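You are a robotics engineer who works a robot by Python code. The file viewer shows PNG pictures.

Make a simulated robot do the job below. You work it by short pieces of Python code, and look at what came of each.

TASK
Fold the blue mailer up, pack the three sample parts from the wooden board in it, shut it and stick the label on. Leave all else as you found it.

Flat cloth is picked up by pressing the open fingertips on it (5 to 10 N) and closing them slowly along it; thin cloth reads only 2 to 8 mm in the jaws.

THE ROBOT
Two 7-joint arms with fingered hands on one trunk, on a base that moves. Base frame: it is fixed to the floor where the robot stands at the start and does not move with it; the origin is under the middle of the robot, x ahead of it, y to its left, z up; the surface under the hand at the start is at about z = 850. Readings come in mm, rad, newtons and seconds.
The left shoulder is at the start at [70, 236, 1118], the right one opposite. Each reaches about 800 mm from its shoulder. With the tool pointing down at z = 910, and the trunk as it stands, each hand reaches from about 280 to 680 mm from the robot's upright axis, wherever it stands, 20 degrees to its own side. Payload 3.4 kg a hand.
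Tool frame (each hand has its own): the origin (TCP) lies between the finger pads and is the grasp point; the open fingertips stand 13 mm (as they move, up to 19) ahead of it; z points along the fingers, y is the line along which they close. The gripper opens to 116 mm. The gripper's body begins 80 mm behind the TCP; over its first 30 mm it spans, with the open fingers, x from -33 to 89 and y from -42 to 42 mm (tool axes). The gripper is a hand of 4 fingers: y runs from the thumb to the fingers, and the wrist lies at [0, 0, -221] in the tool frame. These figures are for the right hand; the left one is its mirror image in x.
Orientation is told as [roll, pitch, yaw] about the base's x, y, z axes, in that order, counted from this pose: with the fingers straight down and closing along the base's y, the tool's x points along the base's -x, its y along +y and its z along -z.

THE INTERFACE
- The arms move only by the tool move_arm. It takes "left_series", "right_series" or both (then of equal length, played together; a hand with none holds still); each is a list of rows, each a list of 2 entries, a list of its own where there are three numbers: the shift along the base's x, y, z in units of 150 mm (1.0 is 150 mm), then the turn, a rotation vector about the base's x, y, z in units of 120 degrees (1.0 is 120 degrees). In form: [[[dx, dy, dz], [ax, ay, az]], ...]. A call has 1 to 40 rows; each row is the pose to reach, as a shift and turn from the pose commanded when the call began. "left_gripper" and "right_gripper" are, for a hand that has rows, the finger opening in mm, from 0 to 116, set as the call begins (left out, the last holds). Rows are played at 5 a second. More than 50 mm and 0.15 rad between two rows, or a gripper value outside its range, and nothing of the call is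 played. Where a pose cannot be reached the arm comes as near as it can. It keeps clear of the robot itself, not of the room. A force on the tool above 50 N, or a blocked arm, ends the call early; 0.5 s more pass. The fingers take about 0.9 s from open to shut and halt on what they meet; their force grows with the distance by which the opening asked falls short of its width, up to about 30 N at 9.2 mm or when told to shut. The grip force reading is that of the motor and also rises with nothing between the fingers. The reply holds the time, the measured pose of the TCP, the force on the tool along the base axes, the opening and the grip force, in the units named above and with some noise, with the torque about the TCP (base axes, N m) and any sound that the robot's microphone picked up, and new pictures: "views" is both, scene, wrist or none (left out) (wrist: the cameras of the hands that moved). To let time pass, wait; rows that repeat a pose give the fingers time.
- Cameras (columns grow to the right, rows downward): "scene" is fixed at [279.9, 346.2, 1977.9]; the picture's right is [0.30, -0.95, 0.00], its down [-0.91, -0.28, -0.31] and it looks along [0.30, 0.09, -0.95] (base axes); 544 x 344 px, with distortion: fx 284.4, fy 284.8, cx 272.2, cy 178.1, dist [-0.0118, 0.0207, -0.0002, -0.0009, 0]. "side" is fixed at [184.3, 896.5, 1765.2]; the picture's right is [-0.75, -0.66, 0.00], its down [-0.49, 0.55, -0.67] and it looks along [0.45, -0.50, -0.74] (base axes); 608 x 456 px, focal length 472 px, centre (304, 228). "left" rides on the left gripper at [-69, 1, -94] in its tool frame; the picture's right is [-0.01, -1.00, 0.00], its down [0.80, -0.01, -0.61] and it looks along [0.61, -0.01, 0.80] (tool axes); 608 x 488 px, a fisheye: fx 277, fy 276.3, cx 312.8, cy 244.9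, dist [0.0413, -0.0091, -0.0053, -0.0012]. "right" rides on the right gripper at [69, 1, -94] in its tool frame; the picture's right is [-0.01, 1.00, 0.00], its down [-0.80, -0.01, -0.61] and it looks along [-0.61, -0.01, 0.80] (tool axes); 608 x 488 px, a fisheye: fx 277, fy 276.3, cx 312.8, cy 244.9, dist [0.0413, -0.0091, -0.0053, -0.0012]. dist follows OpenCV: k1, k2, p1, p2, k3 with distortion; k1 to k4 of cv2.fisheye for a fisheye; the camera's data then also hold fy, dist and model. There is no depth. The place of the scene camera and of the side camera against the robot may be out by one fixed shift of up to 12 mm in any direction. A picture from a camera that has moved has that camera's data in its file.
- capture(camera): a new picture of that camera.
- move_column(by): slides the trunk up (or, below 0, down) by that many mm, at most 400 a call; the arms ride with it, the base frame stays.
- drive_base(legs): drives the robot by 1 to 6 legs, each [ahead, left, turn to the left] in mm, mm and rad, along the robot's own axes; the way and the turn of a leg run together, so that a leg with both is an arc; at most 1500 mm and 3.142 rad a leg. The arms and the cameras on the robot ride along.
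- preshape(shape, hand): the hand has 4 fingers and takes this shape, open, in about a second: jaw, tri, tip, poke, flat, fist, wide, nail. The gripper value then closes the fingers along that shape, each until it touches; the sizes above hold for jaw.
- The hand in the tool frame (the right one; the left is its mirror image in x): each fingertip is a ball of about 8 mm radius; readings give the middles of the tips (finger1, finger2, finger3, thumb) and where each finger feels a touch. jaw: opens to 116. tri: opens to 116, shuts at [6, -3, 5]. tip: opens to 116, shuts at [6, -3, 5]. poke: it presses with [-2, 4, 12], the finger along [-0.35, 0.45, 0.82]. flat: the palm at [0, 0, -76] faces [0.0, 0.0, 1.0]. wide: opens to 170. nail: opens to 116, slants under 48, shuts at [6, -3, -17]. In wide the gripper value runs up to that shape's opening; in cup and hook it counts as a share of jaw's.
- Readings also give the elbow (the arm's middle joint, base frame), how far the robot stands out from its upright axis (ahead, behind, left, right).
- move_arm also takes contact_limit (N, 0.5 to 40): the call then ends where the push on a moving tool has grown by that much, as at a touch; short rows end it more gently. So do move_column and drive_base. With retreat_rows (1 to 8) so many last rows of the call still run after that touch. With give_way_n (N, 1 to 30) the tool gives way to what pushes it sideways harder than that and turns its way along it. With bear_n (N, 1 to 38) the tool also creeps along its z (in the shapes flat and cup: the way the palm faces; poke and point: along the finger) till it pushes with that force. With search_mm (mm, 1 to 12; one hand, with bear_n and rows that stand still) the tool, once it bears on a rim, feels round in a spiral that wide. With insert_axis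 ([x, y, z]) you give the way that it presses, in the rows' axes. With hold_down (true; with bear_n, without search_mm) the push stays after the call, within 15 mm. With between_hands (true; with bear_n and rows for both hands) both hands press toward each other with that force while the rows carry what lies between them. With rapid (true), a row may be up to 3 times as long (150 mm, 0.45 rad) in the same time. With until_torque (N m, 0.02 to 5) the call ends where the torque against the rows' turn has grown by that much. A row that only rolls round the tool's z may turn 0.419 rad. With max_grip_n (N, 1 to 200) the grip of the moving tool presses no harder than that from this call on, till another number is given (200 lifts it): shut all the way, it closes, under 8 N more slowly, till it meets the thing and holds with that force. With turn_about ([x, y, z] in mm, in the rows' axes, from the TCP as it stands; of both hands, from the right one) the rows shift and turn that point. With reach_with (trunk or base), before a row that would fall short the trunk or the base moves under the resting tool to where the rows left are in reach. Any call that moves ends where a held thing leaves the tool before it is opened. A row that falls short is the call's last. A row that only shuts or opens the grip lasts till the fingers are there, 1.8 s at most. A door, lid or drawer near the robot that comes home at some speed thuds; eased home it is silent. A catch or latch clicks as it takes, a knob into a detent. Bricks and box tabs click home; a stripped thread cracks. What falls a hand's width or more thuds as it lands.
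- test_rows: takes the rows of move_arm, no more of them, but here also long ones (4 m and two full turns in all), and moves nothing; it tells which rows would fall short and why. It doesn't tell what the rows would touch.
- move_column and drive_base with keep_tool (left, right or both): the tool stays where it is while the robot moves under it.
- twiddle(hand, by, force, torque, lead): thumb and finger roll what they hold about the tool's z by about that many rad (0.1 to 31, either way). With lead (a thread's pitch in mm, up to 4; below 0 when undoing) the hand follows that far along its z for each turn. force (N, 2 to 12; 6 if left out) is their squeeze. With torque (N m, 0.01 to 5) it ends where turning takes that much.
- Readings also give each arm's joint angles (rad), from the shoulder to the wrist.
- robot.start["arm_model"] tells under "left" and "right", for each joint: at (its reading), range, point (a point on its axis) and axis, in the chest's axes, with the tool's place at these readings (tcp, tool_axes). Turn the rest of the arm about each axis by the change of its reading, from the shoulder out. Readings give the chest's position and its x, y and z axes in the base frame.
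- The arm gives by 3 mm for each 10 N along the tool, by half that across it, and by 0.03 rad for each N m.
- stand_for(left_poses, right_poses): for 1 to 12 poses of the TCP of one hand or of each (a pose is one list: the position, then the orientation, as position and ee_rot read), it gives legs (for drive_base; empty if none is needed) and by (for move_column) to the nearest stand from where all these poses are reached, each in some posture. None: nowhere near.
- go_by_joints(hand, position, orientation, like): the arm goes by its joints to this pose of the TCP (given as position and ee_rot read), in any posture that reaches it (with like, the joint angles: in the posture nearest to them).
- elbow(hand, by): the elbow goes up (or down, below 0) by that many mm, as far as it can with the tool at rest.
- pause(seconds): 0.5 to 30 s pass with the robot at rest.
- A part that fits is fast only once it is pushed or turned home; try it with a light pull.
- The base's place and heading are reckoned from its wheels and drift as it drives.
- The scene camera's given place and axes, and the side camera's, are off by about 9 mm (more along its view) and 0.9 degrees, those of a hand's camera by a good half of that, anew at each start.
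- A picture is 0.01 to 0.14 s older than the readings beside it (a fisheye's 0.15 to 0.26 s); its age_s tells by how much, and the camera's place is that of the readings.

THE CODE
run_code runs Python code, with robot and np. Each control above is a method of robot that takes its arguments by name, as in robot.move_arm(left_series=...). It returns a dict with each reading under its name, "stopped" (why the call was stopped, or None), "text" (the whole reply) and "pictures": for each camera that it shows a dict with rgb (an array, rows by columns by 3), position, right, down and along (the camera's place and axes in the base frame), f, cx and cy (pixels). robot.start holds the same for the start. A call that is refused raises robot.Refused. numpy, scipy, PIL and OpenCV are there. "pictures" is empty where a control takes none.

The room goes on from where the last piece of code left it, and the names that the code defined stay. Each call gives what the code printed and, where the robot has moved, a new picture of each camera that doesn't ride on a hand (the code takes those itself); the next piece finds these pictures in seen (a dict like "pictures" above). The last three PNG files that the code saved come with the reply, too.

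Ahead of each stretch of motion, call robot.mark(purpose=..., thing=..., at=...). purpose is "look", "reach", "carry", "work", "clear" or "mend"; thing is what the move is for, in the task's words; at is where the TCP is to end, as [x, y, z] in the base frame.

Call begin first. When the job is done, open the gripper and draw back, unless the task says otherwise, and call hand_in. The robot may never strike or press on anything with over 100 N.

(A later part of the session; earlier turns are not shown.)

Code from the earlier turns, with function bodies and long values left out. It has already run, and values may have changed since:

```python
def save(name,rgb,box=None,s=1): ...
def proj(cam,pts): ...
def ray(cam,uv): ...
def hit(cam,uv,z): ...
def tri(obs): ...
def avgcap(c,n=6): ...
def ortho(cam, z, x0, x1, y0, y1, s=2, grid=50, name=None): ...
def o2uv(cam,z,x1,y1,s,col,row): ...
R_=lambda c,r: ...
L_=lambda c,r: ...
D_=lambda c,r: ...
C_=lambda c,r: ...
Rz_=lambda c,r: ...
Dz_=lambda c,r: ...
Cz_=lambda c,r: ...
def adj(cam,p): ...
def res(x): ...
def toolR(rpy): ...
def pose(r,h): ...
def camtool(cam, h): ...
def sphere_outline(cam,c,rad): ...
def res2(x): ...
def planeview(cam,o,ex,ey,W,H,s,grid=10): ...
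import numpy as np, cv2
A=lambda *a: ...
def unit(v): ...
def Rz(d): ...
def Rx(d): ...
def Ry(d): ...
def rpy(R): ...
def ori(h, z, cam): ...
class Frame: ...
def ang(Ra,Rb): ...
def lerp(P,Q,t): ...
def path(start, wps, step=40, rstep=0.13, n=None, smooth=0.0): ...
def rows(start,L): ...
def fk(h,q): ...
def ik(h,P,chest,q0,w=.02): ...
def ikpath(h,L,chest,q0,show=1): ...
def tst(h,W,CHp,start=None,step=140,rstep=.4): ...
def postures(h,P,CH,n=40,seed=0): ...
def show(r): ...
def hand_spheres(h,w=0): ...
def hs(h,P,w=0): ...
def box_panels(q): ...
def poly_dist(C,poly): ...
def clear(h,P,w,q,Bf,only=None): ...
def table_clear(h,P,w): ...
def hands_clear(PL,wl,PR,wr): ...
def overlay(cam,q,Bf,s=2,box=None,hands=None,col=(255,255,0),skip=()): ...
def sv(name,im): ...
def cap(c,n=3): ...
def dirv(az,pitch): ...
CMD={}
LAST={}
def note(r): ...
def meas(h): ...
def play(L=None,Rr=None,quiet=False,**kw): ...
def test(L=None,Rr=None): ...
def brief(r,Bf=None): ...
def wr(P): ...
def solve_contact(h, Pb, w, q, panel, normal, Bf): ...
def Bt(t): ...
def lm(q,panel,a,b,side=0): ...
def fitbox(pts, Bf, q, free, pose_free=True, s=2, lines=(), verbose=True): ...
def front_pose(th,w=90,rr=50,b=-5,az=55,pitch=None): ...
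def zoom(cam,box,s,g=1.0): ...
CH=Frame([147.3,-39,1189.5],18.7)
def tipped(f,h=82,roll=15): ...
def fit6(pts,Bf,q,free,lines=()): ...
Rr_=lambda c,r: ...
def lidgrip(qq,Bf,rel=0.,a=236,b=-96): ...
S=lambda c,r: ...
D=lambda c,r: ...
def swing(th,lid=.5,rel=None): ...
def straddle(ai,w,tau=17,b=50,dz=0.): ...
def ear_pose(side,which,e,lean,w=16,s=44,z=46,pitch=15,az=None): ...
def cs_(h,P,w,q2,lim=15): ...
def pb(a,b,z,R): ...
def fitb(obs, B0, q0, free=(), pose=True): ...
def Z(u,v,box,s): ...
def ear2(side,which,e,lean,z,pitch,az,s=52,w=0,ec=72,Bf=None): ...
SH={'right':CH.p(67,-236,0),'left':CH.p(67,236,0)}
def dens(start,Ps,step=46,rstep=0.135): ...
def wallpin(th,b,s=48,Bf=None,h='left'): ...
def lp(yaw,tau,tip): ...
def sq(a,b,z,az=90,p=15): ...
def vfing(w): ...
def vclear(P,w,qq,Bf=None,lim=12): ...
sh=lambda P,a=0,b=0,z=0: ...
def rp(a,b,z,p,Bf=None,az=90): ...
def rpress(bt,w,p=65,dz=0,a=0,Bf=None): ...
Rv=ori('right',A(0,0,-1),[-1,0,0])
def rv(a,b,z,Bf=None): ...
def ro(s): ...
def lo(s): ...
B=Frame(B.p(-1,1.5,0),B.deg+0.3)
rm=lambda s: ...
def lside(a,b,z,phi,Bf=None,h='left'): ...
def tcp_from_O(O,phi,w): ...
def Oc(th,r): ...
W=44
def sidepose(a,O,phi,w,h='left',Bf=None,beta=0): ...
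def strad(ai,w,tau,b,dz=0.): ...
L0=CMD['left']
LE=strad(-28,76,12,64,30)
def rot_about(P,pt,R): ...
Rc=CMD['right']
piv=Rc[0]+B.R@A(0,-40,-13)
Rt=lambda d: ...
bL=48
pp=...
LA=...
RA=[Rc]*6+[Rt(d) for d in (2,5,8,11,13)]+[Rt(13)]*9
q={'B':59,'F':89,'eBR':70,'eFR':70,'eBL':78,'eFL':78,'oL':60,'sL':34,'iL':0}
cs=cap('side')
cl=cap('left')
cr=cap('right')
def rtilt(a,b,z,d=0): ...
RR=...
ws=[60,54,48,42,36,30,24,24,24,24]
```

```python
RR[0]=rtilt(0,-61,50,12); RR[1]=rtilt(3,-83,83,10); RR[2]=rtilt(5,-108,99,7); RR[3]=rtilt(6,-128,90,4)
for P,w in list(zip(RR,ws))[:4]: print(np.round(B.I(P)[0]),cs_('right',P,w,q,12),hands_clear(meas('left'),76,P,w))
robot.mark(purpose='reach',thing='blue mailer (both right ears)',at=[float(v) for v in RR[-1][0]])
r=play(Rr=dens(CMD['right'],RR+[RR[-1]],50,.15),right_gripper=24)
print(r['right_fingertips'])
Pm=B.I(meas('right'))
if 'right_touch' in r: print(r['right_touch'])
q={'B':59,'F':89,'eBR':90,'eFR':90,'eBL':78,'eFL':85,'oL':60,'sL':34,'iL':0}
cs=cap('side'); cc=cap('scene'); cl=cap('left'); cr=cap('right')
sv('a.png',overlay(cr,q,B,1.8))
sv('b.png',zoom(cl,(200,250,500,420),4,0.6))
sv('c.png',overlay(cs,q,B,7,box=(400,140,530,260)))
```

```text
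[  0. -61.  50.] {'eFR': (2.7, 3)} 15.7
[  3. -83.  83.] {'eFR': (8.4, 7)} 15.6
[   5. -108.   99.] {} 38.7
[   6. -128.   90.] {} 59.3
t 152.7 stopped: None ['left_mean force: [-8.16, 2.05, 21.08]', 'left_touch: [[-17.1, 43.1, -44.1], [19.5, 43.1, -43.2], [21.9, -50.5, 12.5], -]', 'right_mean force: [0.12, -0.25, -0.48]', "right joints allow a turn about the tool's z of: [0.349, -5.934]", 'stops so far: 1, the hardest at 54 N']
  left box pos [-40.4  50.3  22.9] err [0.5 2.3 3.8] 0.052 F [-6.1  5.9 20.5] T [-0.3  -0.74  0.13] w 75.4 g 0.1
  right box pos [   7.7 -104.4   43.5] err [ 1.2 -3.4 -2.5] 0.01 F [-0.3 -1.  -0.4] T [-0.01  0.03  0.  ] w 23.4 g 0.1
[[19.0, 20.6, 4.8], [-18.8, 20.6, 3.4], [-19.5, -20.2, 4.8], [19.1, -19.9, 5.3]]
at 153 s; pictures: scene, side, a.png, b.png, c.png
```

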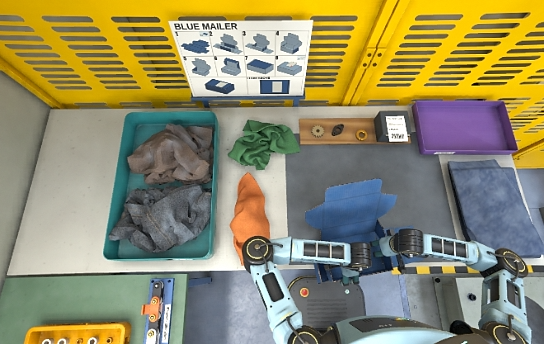

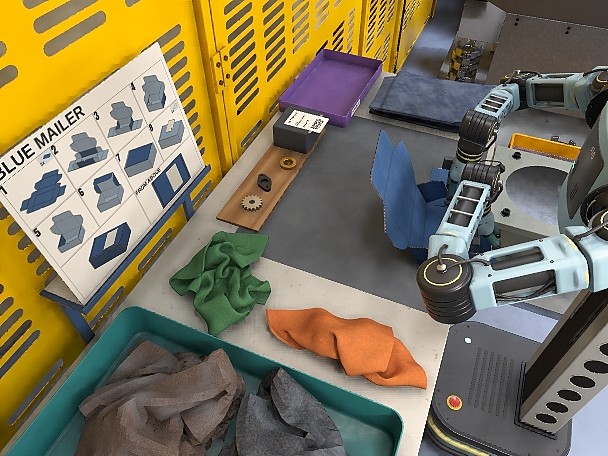

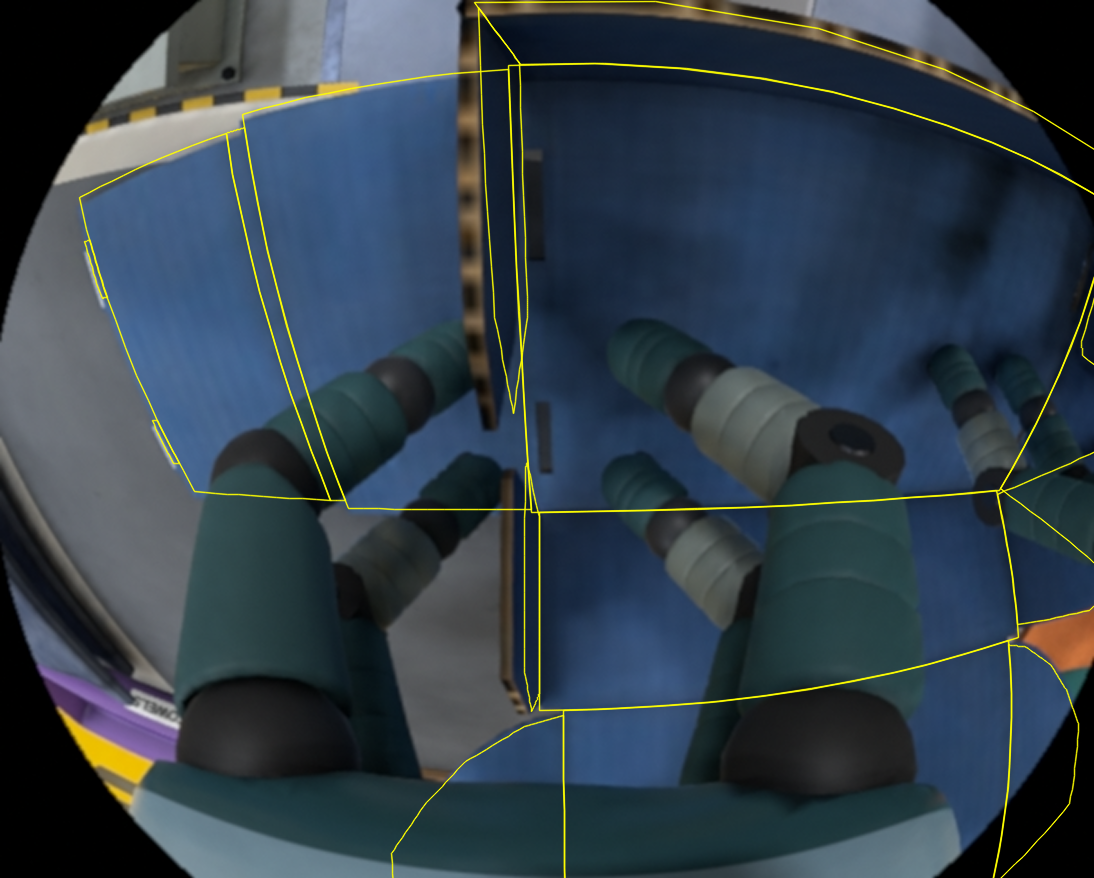

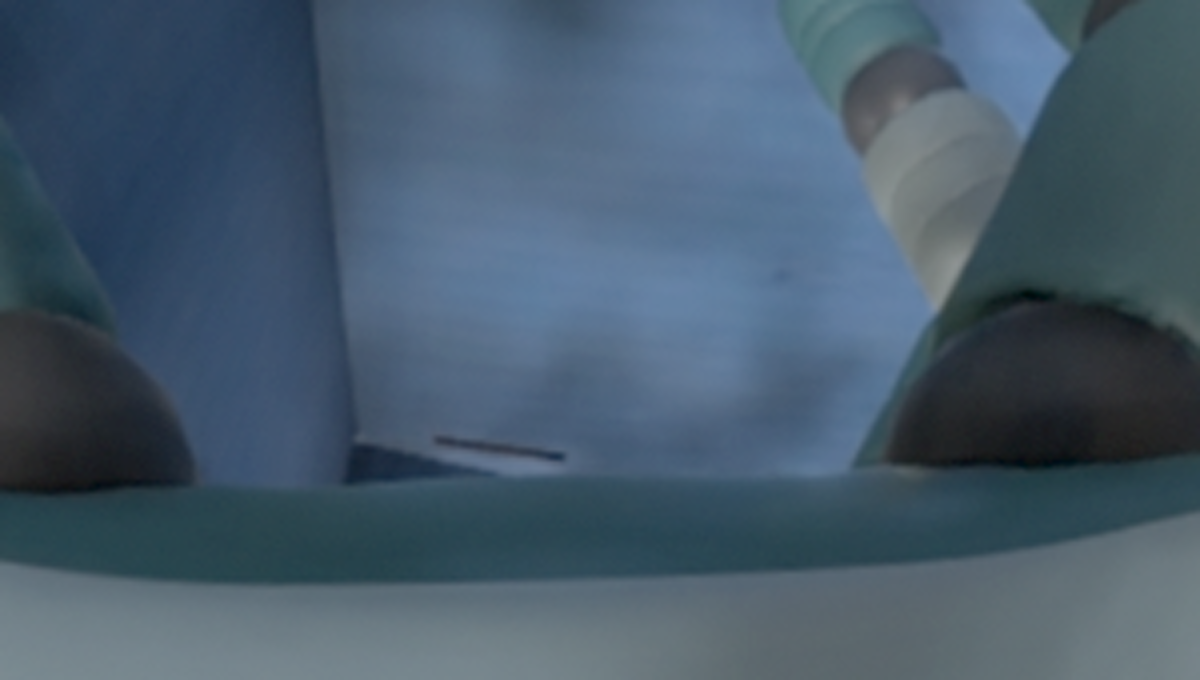

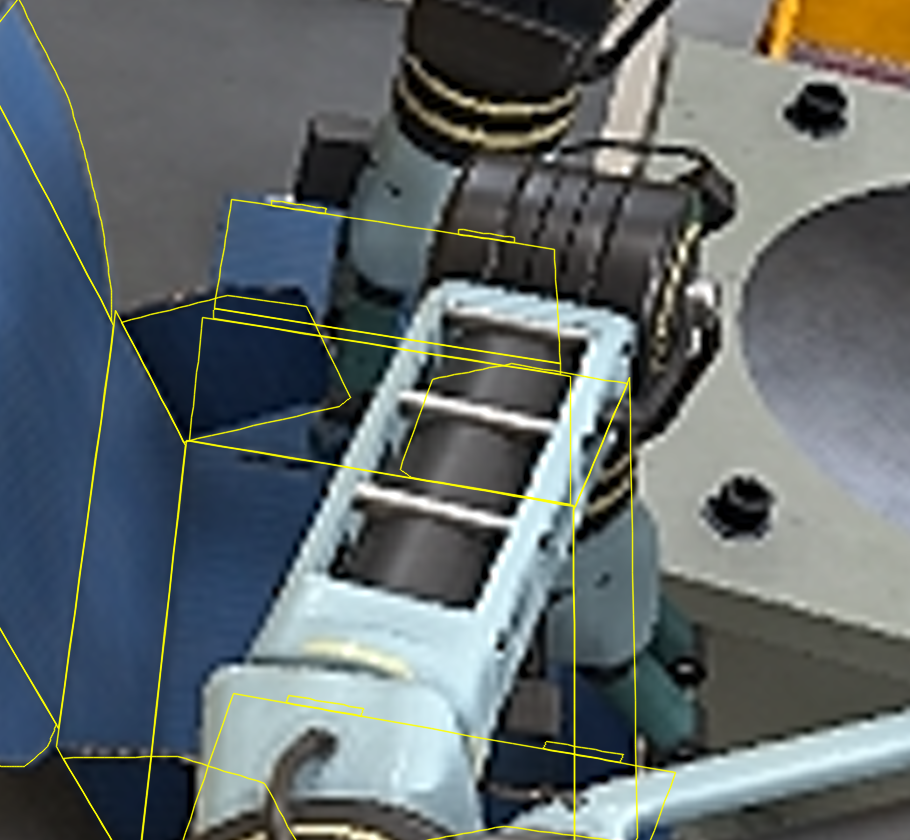

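```python
P1=sh(CMD['right'],-0.5,3,3.5)
robot.mark(purpose='work',thing='blue mailer (pinch both right ears, draw the walls upright)',at=[float(v) for v in rtilt(0,-105,10)[0]])
r=play(Rr=[P1,P1])
r=play(Rr=[P1],right_gripper=0,max_grip_n=14)
print(r['right_fingertips'])
cr=cap('right'); cs=cap('side')
sv('a.png',zoom(cr,(150,100,450,420),3,0.6))
sv('c.png',overlay(cs,q,B,7,box=(400,140,530,260)))
```

```text
t 153.7 stopped: None ['left_touch: [[-18.9, 43.1, -44.3], [18.8, 42.9, -44.1], [22.4, -49.6, 13.5], -]', 'right_touch: [-, -, -, [17.6, -11.6, 4.4]]', "right joints allow a turn about the tool's z of: [0.175, -5.934]", 'stops so far: 1, the hardest at 54 N']
  left box pos [-40.7  50.3  23.2] err [0.3 2.3 4.1] 0.052 F [-7.8  5.9 21.9] T [-0.32 -0.81  0.16] w 76.1 g 0.0
  right box pos [   7.2 -102.1   47.1] err [ 1.2 -4.1 -2.4] 0.01 F [-0.  -0.7 -0.2] T [-0.    0.01  0.  ] w 24.4 g 0.0
t 154.5 stopped: None ['left_mean force: [-8.82, 1.72, 21.79]', 'left_touch: [[-18.9, 43.8, -44.3], [19.4, 44.0, -44.1], [21.7, -50.1, 13.1], -]', 'right_mean force: [0.16, -0.83, 0.21]', 'right_touch: [-, -, [-19.2, -5.2, 5.7], [19.3, -6.2, 5.3]]', "right joints allow a turn about the tool's z of: [0.175, -5.934]", 'stops so far: 1, the hardest at 54 N']
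  left box pos [-40.7  50.2  23.1] err [0.2 2.2 4. ] 0.052 F [-7.2  5.2 19.7] T [-0.28 -0.78  0.08] w 75.5 g 0.1
  right box pos [   7.1 -102.2   47.1] err [ 1.1 -4.2 -2.4] 0.01 F [-0.5 -0.7  0.3] T [ 0.01  0.02 -0.01] w 8.5 g 0.2
[[18.4, 11.1, 4.3], [-19.2, 11.1, 4.6], [-18.9, -12.0, 5.2], [18.8, -13.5, 5.9]]
at 155 s; pictures: scene, side, a.png, c.png
```

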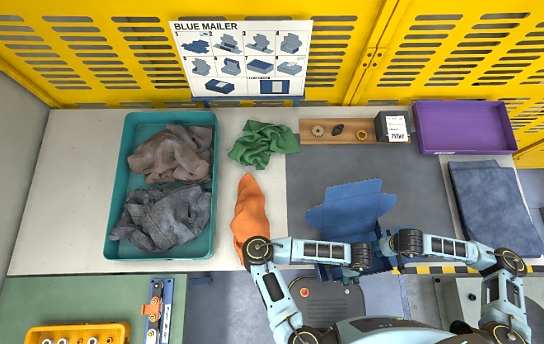

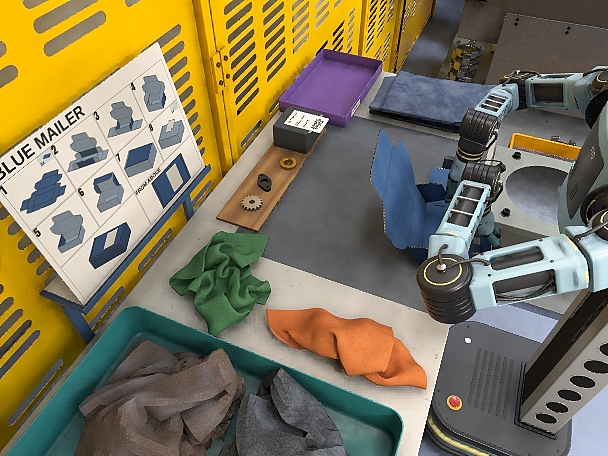

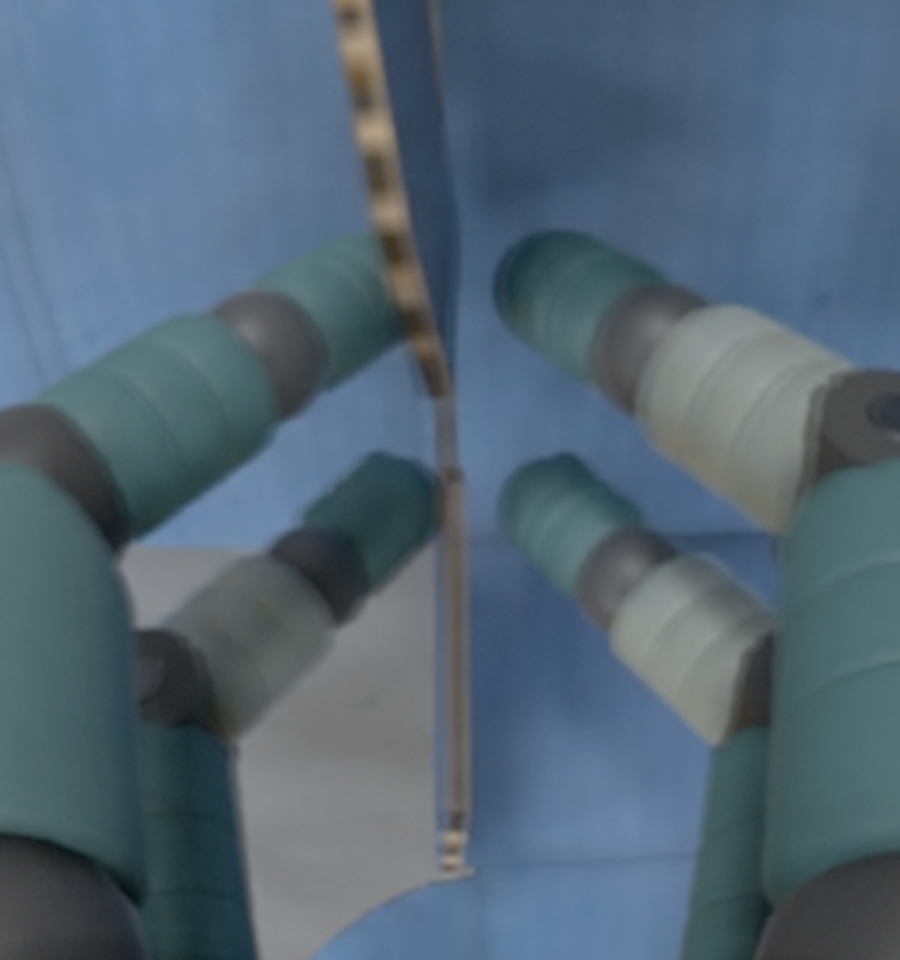

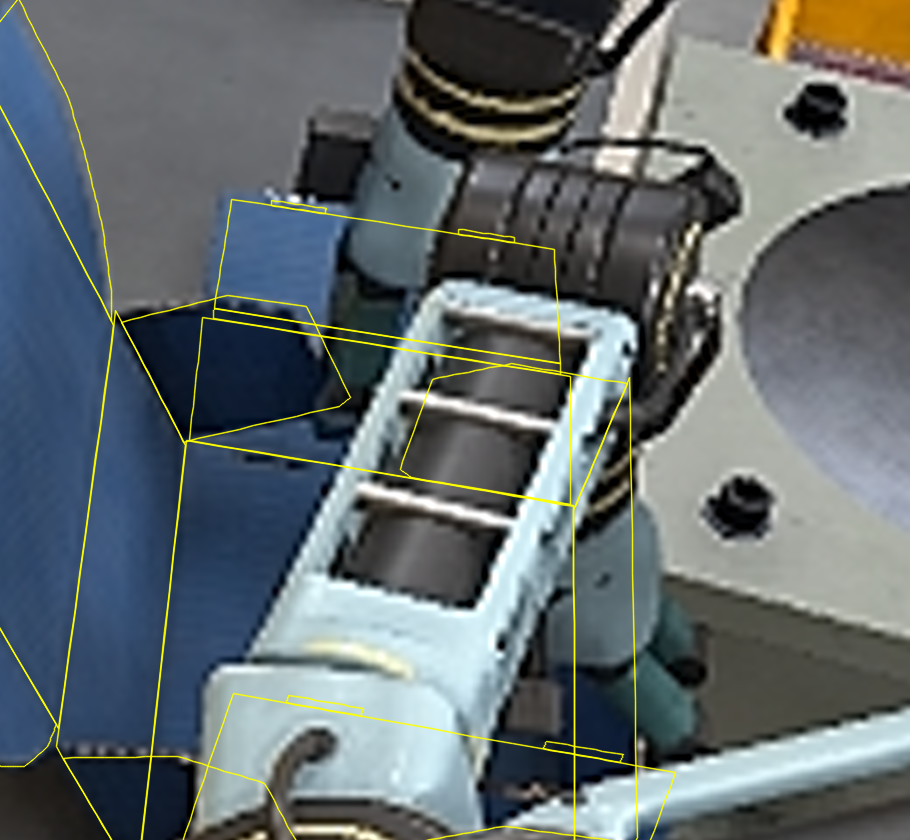

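```python
r=play(Rr=[P1]*3)
print(r['right_fingertips'])
cr=cap('right'); sv('a.png',zoom(cr,(150,100,450,420),3,0.6))
if r['right_grip_force']>8:
    m=B.I(meas('right'))[0]; d=A(0,-104,16.5)-m; print(d)
    RR=[sh(P1,d[0]*s,d[1]*s,d[2]*z) for s,z in ((.2,.2),(.45,.45),(.7,.7),(.9,.9),(1,1.05),(1,1.05),(1,1.05))]
    r=play(Rr=RR)
    print(r['right_fingertips'])
    q={'B':88,'F':89,'eBR':97,'eFR':97,'eBL':78,'eFL':85,'oL':60,'sL':34,'iL':0}
    cr=cap('right'); cs=cap('side')
    sv('b.png',overlay(cr,q,B,1.6))
    sv('c.png',overlay(cs,q,B,4,box=(340,100,608,380)))
```

```text
t 155.7 stopped: None ['left_mean force: [-8.84, 0.63, 20.91]', 'left_touch: [[-19.6, 44.1, -44.2], [19.0, 43.7, -44.4], [22.5, -52.7, 12.5], -]', 'right_mean force: [1.09, -0.78, 0.01]', 'right_touch: [[17.6, 0.2, 4.5], [-18.0, 1.5, 4.4], [-19.2, -1.4, 4.7], [18.5, -2.7, 4.0]]', "right joints allow a turn about the tool's z of: [0.175, -5.934]", 'stops so far: 1, the hardest at 54 N']
  left box pos [-39.5  48.5  21.5] err [1.4 0.5 2.4] 0.053 F [-7.5  4.5 20.8] T [-0.32 -0.85  0.08] w 75.9 g 0.1
  right box pos [   8.3 -102.7   46.7] err [ 2.3 -4.7 -2.8] 0.01 F [ 0.2 -2.6 -0.2] T [-0.05  0.01 -0.01] w 2.1 g 13.8
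[[19.1, 4.9, 4.5], [-18.9, 6.0, 4.1], [-18.2, -7.2, 4.7], [18.2, -8.3, 4.6]]
[ -8.324  -1.254 -30.2  ]
t 157.3 stopped: None ['left_mean force: [-5.82, -0.18, 19.28]', 'left_touch: [-, -, [22.0, -51.8, 11.6], -]', 'right_mean force: [-0.21, 0.09, 21.33]', 'right_touch: [[16.2, 0.8, 2.4], [-18.4, 1.9, 4.2], [-19.2, -1.1, 4.7], [18.7, -1.7, 1.8]]', "right joints allow a turn about the tool's z of: [0.349, -5.934]", 'stops so far: 1, the hardest at 54 N']
  left box pos [-39.9  48.6  21.2] err [1.  0.6 2.1] 0.056 F [-4.6  3.1 19. ] T [-0.36 -0.85  0.02] w 76.0 g 0.0
  right box pos [  -2.2 -100.8   24.2] err [ 0.1 -1.6  6.4] 0.01 F [-0.2  0.7 20.4] T [-0.01  0.16  0.08] w 4.7 g 13.6
[[18.4, 6.6, 3.0], [-18.6, 6.8, 3.3], [-18.6, -6.3, 3.4], [17.7, -7.4, 1.7]]
at 157 s; pictures: scene, side, a.png, b.png, c.png
```

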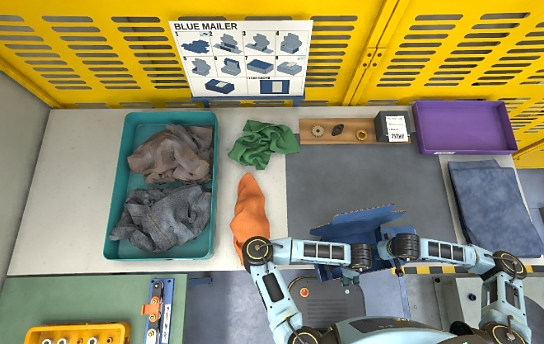

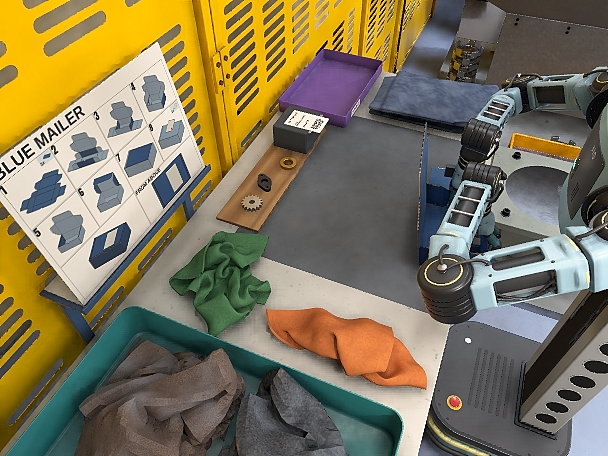

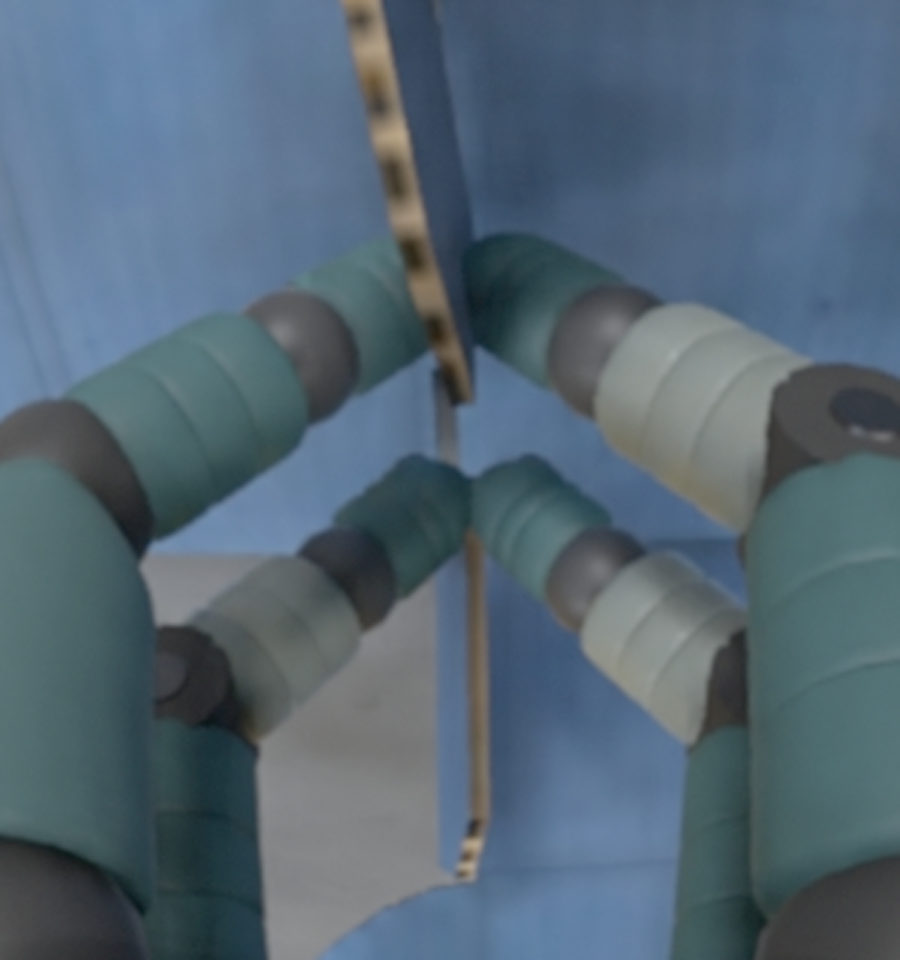

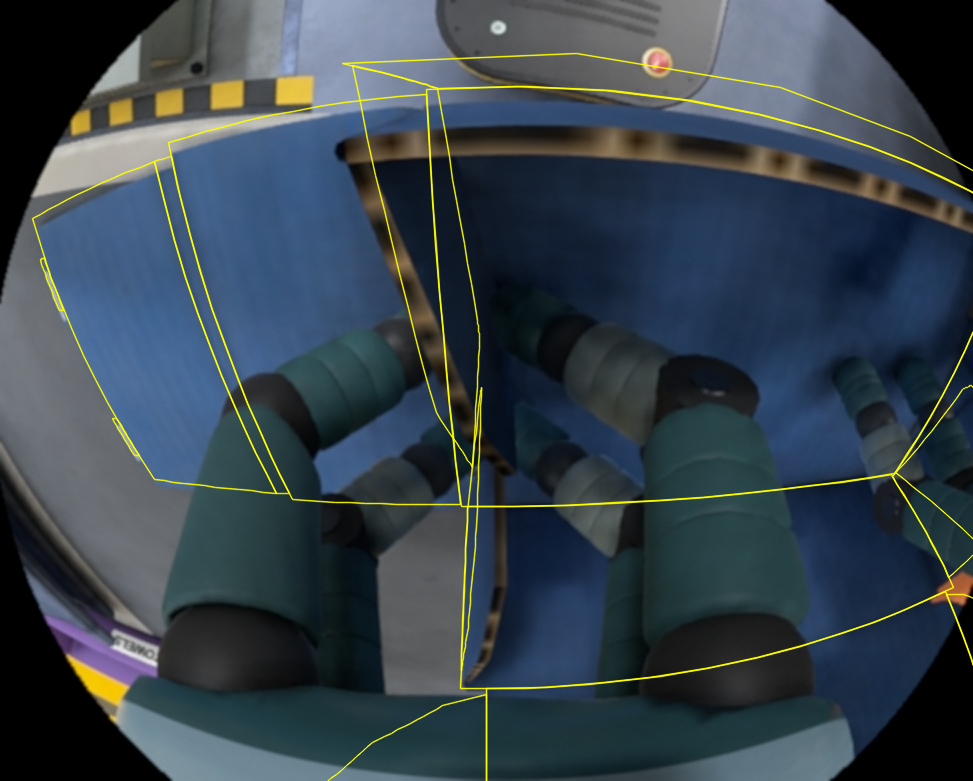

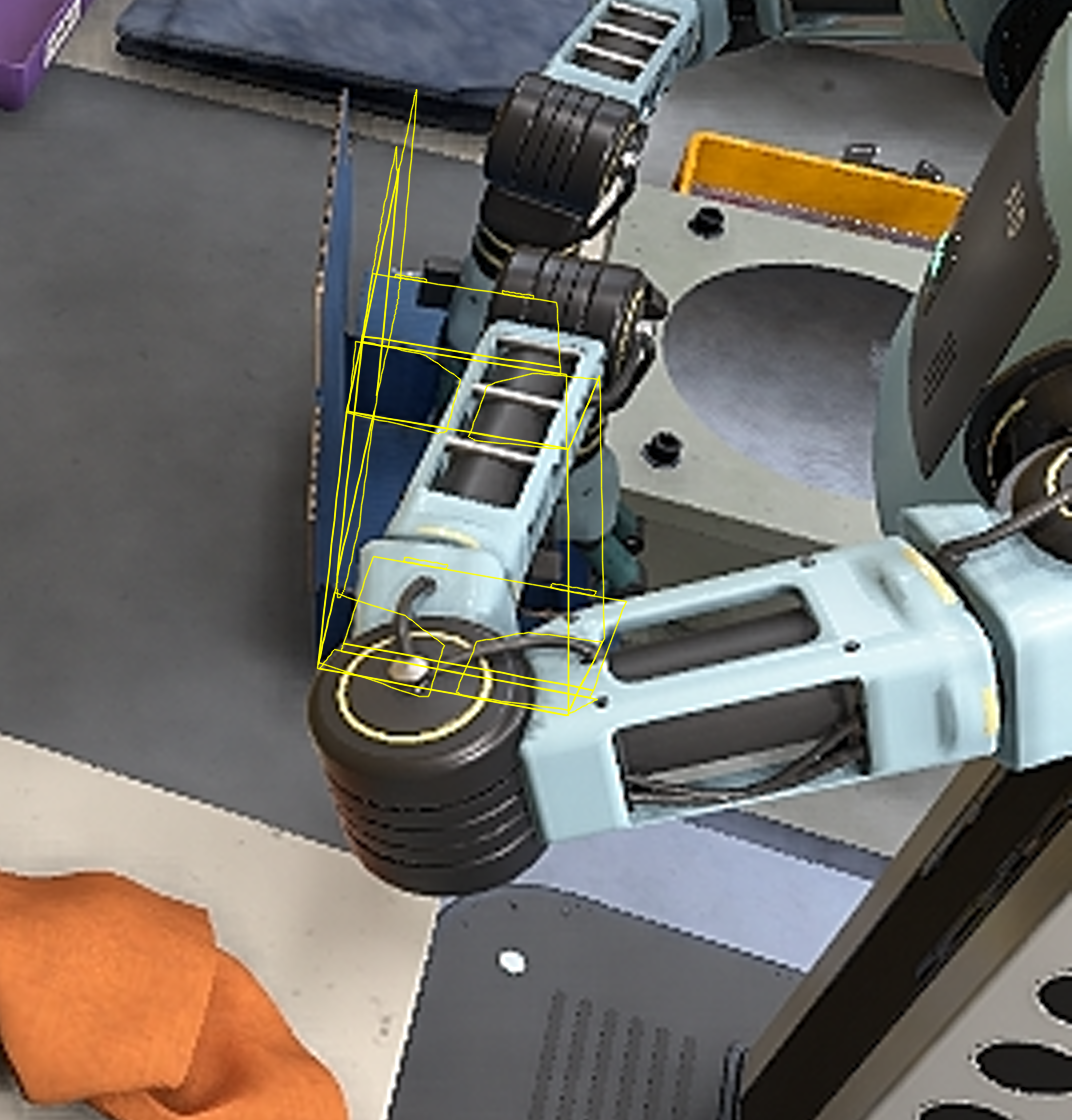

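```python
P1=CMD['right']; print(B.I(P1)[0])
RR=[sh(P1,0.5,0,-2),sh(P1,1,0,-5),sh(P1,1.5,0,-8),sh(P1,2,0,-10.5),sh(P1,2,0,-10.5),sh(P1,2,0,-10.5),sh(P1,2,0,-10.5)]
r=play(Rr=RR,max_grip_n=7)
print(r['right_fingertips'])
q={'B':88,'F':91,'eBR':99,'eFR':99,'eBL':78,'eFL':85,'oL':60,'sL':34,'iL':0}
cr=cap('right'); cs=cap('side'); cl=cap('left')
sv('a.png',overlay(cl,q,B,1.6))
sv('b.png',overlay(cr,q,B,1.6))
sv('c.png',overlay(cs,q,B,4,box=(340,100,608,380)))
```

```text
[ -2.324 -99.254  17.79 ]
t 158.8 stopped: None ['left_mean force: [-3.09, 0.11, 17.84]', 'left_touch: [-, -, [22.4, -53.0, 12.1], -]', 'right_mean force: [-7.16, -3.91, 23.45]', 'right_touch: [[16.7, 0.8, 4.1], [-18.1, 5.0, 8.0], [-19.1, -2.9, 4.7], [17.6, -4.9, 6.1]]', "right joints allow a turn about the tool's z of: [0.349, -5.934]", 'stops so far: 1, the hardest at 54 N']
  left box pos [-41.7  48.4  21.5] err [-0.8  0.4  2.4] 0.055 F [-1.3  1.5 18.1] T [-0.35 -0.89  0.04] w 76.5 g 0.0
  right box pos [  -2.3 -100.6   13.1] err [-2.  -1.3  5.8] 0.011 F [-8.7  0.8 23.5] T [-0.01  0.03  0.06] w 4.2 g 7.0
[[18.4, 6.6, 3.0], [-19.2, 8.3, 3.6], [-18.4, -6.0, 3.7], [17.8, -7.8, 3.3]]
at 159 s; pictures: scene, side, a.png, b.png, c.png
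```

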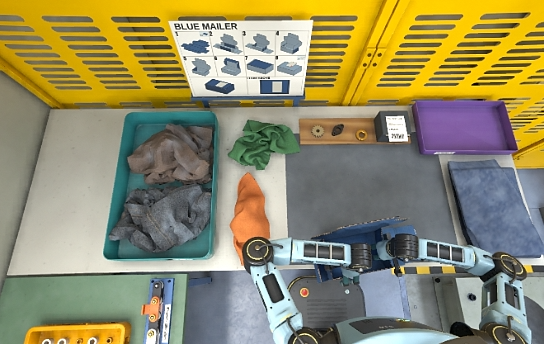

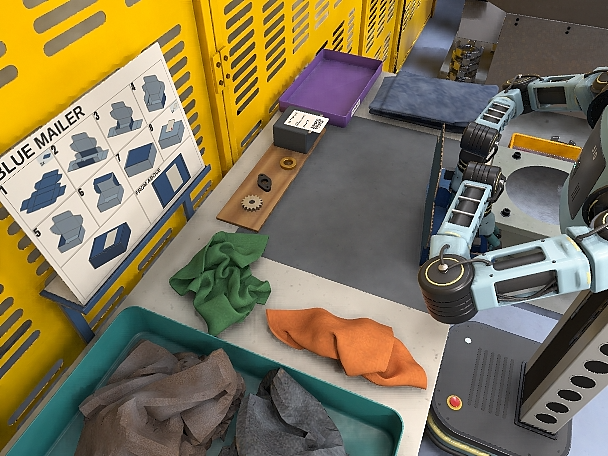

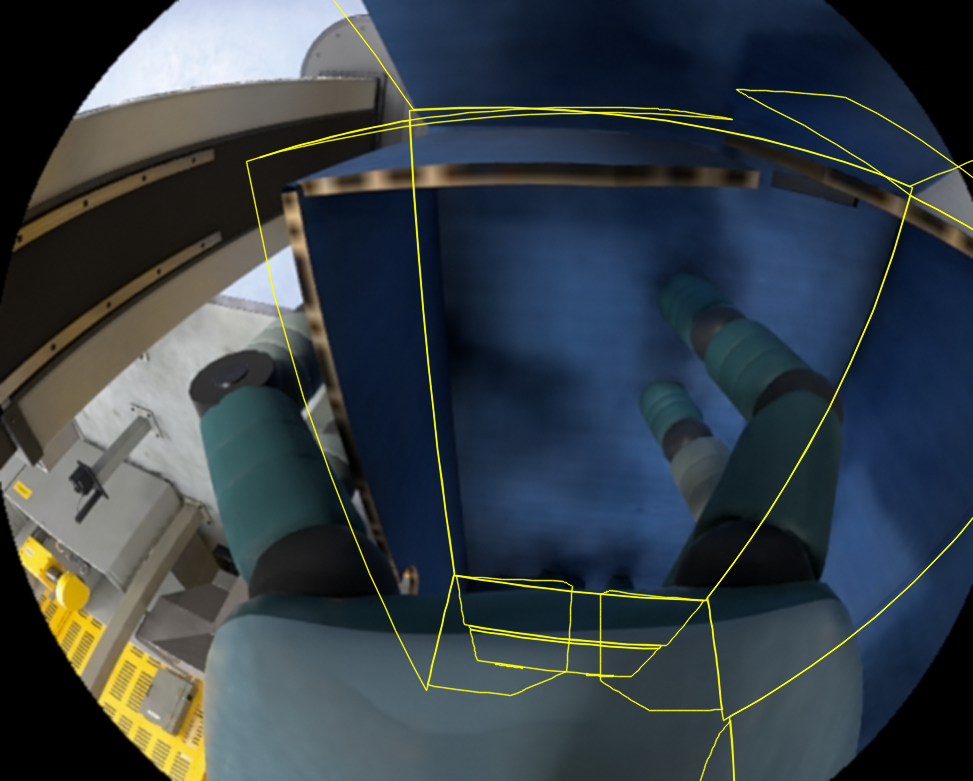

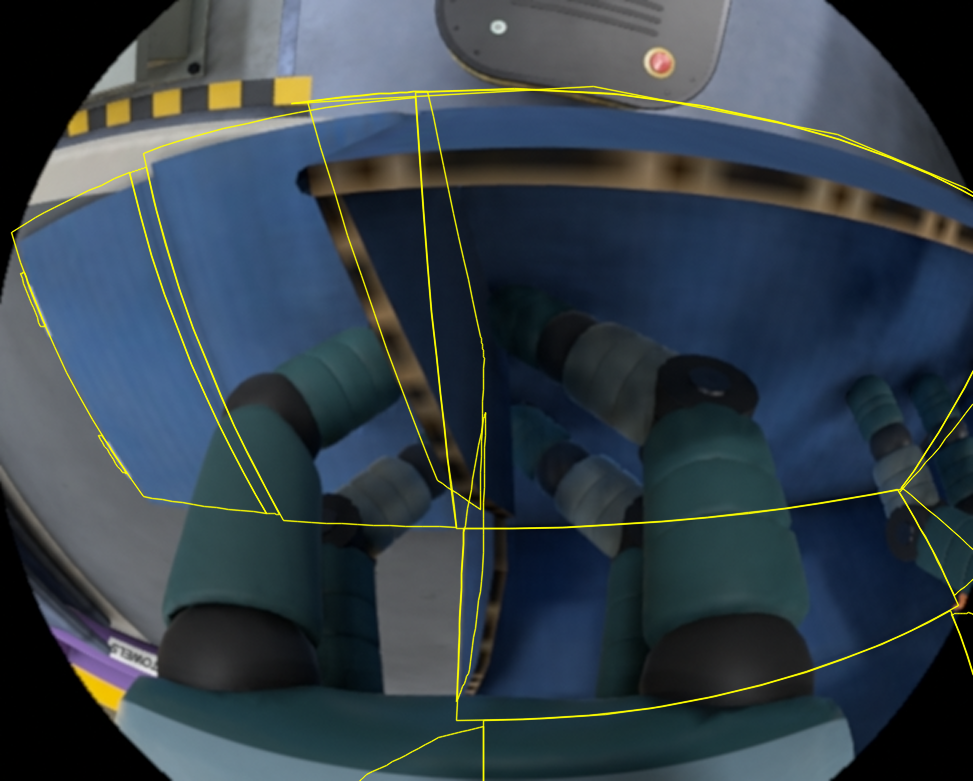

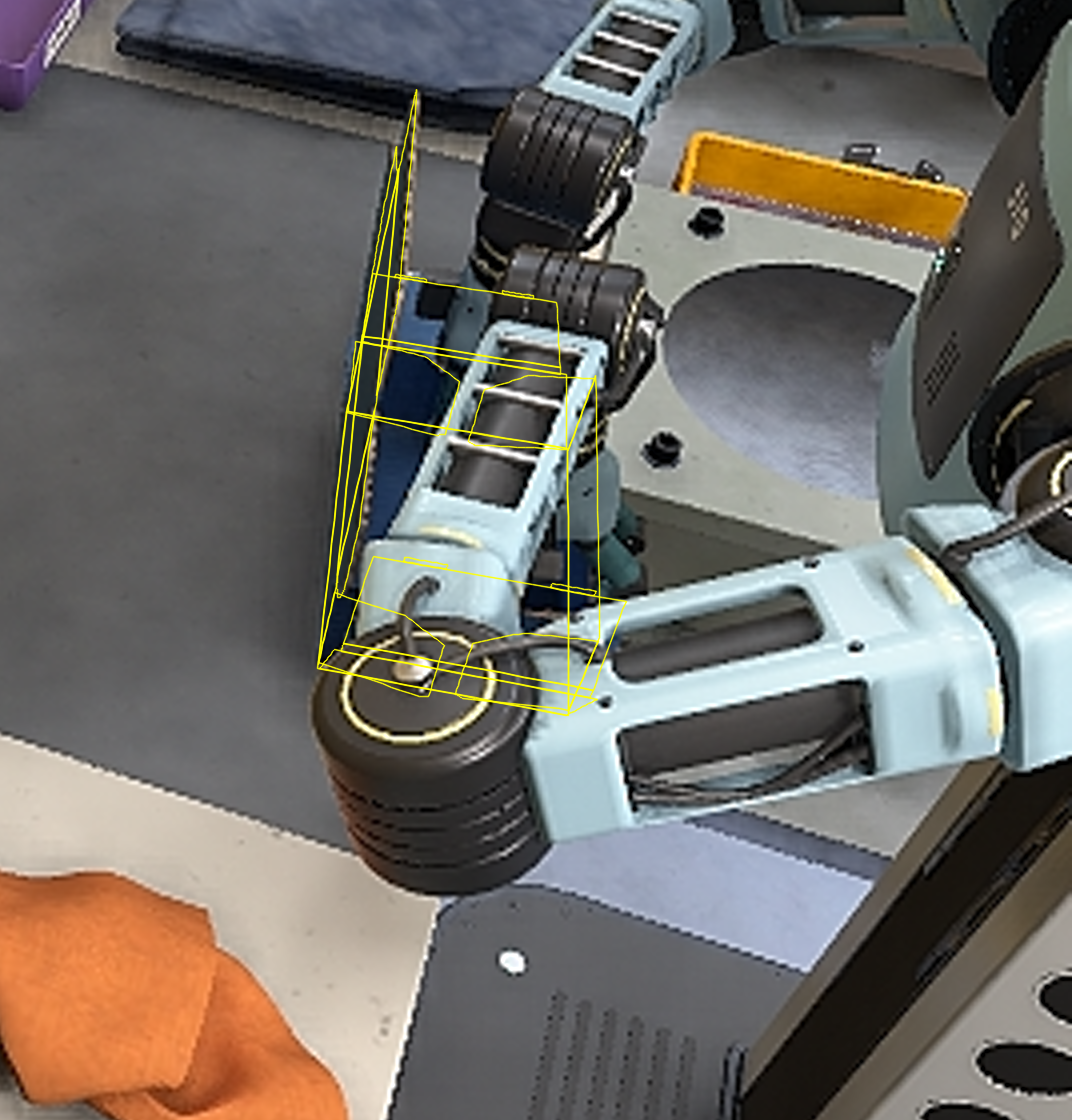

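```python
B=Frame(B.p(3,0,0),B.deg)
q={'B':89,'F':92,'eBR':99,'eFR':99,'eBL':78,'eFL':85,'oL':60,'sL':34,'iL':0}
CHn=Frame(CH.p(-90,0,0),CH.deg)
ROLL2=[((122.8,70),20),((122.8,67),28),((122.8,63),36),((122.8,60),44),((122.8,57),52),((122.8,54),60),((122.8,52),68),((122.8,50),76),((122.8,48),84)]
qL=np.array(LAST['left_joint angles'])
for O,phi in ROLL2:
    P=sidepose(-2,O,phi,W); print(phi,round(np.linalg.norm(wr(P)-CHn.p(67,236,0))),{k:v for k,v in cs_('left',P,W,dict(q,oL=90),25).items() if k in('dL','lid','tuck','B')})
for P in (sidepose(-2,(122.8,48),84,W),sidepose(-2,(122.8,48),90,W)):
    print('--')
    for o in postures('left',P,CHn)[:14]: print([np.round(x,2).tolist() for x in o])
```

```text
20 332 {}
28 319 {}
36 310 {}
44 304 {'dL': (24.6, 14)}
52 302 {'dL': (18.0, 14)}
60 305 {'dL': (16.9, 14)}
68 312 {'dL': (17.0, 14)}
76 323 {'lid': (22.9, 14), 'dL': (17.0, 14)}
84 338 {'lid': (17.1, 14), 'dL': (16.9, 14)}
--
[0.02, [0.6, 0.48, -0.76, 2.1, 0.91, -1.99, -0.33], [225.93, 344.1, -195.43]]
[0.02, [0.6, 0.48, -0.76, 2.1, 0.91, -1.99, -0.33], [225.93, 344.1, -195.42]]
[0.15, [0.75, 0.6, -0.92, 2.1, 1.05, -1.86, -0.23], [242.55, 369.83, -162.4]]
[0.23, [0.85, 0.65, -1.03, 2.1, 1.13, -1.77, -0.19], [251.4, 381.58, -141.05]]
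[0.02, [0.94, 0.69, -1.12, 2.1, -1.96, 1.71, 2.98], [257.83, 389.22, -123.3]]
[0.4, [1.08, 0.73, -1.27, 2.1, 1.25, -1.61, -0.12], [266.47, 397.26, -96.49]]
[0.41, [1.13, 0.74, -1.32, 2.1, 1.28, -1.57, -0.11], [269.45, 399.51, -85.96]]
[0.41, [1.47, 0.76, -1.68, 2.1, 1.43, -1.35, -0.06], [283.4, 402.76, -23.24]]
[0.41, [1.67, 0.73, -1.88, 2.1, 1.52, -1.22, -0.05], [288.69, 396.94, 14.05]]
[0.2, [2.13, 0.49, -2.37, 2.1, 1.82, -0.81, -0.1], [289.88, 345.9, 117.4]]
[0.02, [2.24, 0.38, -2.48, 2.1, -1.18, 0.68, 2.98], [285.22, 319.55, 145.08]]
[0.02, [2.3, 0.31, -2.55, 2.1, -1.07, 0.61, 2.92], [281.23, 301.5, 159.8]]
--
[0.02, [0.75, 0.5, -0.93, 2.05, 0.97, -1.99, -0.23], [250.54, 345.44, -171.77]]
[0.02, [0.75, 0.5, -0.93, 2.05, 0.97, -1.99, -0.23], [250.54, 345.44, -171.77]]
[0.08, [0.81, 0.54, -1.0, 2.05, 1.04, -1.93, -0.19], [257.82, 354.72, -157.01]]
[0.02, [0.89, 0.58, -1.08, 2.05, -2.05, 1.87, 2.98], [264.45, 362.66, -141.87]]
[0.02, [0.89, 0.58, -1.08, 2.05, -2.05, 1.87, 2.98], [264.45, 362.66, -141.87]]
[0.14, [0.89, 0.58, -1.08, 2.05, 1.1, -1.87, -0.16], [265.1, 363.21, -140.46]]
[0.25, [1.04, 0.63, -1.24, 2.05, 1.2, -1.76, -0.11], [276.56, 374.49, -109.85]]
[0.3, [1.11, 0.65, -1.31, 2.05, 1.24, -1.71, -0.09], [280.83, 377.85, -96.56]]
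[0.4, [1.25, 0.67, -1.45, 2.05, 1.31, -1.61, -0.06], [288.59, 382.24, -68.6]]
[0.47, [1.83, 0.58, -2.05, 2.05, 1.62, -1.18, -0.01], [304.72, 363.55, 51.23]]
[0.02, [2.31, 0.18, -2.55, 2.05, -0.99, 0.66, 2.92], [284.53, 267.87, 165.84]]
at 159 s; pictures: none, as the robot has not moved
```

```python
robot.mark(purpose='reach',thing='blue mailer (stand back for the side walls)',at=[float(v) for v in meas('left')[0]])
r=robot.drive_base(legs=[[-90,0,0]],keep_tool='both'); note(r); brief(r)
print(r['robot x, y, heading'],r['chest position'],r['left_joint angles'],r['right_joint angles'])
cr=cap('right'); cs=cap('side'); cl=cap('left'); cc=cap('scene')
sv('a.png',overlay(cc,q,B,5,box=(240,180,460,320)))
sv('b.png',overlay(cr,q,B,1.6))
sv('c.png',overlay(cs,q,B,4,box=(340,100,608,380)))
```

```text
t 161.3 stopped: None ['left_touch: [-, -, [21.8, -50.8, 12.0], -]', 'right_touch: [[17.2, 1.1, 3.5], [-17.9, 3.6, 6.9], [-19.8, -2.4, 6.0], [18.2, -4.9, 5.8]]', 'stops so far: 1, the hardest at 54 N']
  left box pos [-42.9  49.4  23.3] err [1.1 1.4 4.2] 0.054 F [ 2.5  2.  12.9] T [-0.28 -0.7   0.05] w 75.9 g 0.0
  right box pos [  -5.8 -100.    14.9] err [-2.4 -0.7  7.6] 0.01 F [-10.9  -1.8  21. ] T [-0.02  0.1   0.04] w 4.1 g 7.1
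[62.0, -70.0, 0.321] [56.9, -70.2, 1193.4] [1.206, 0.49, -1.517, 1.897, -1.754, 1.578, 1.56] [0.972, 0.613, -1.244, 1.899, -2.033, 1.672, 2.588]
at 161 s; pictures: scene, side, a.png, b.png, c.png
```

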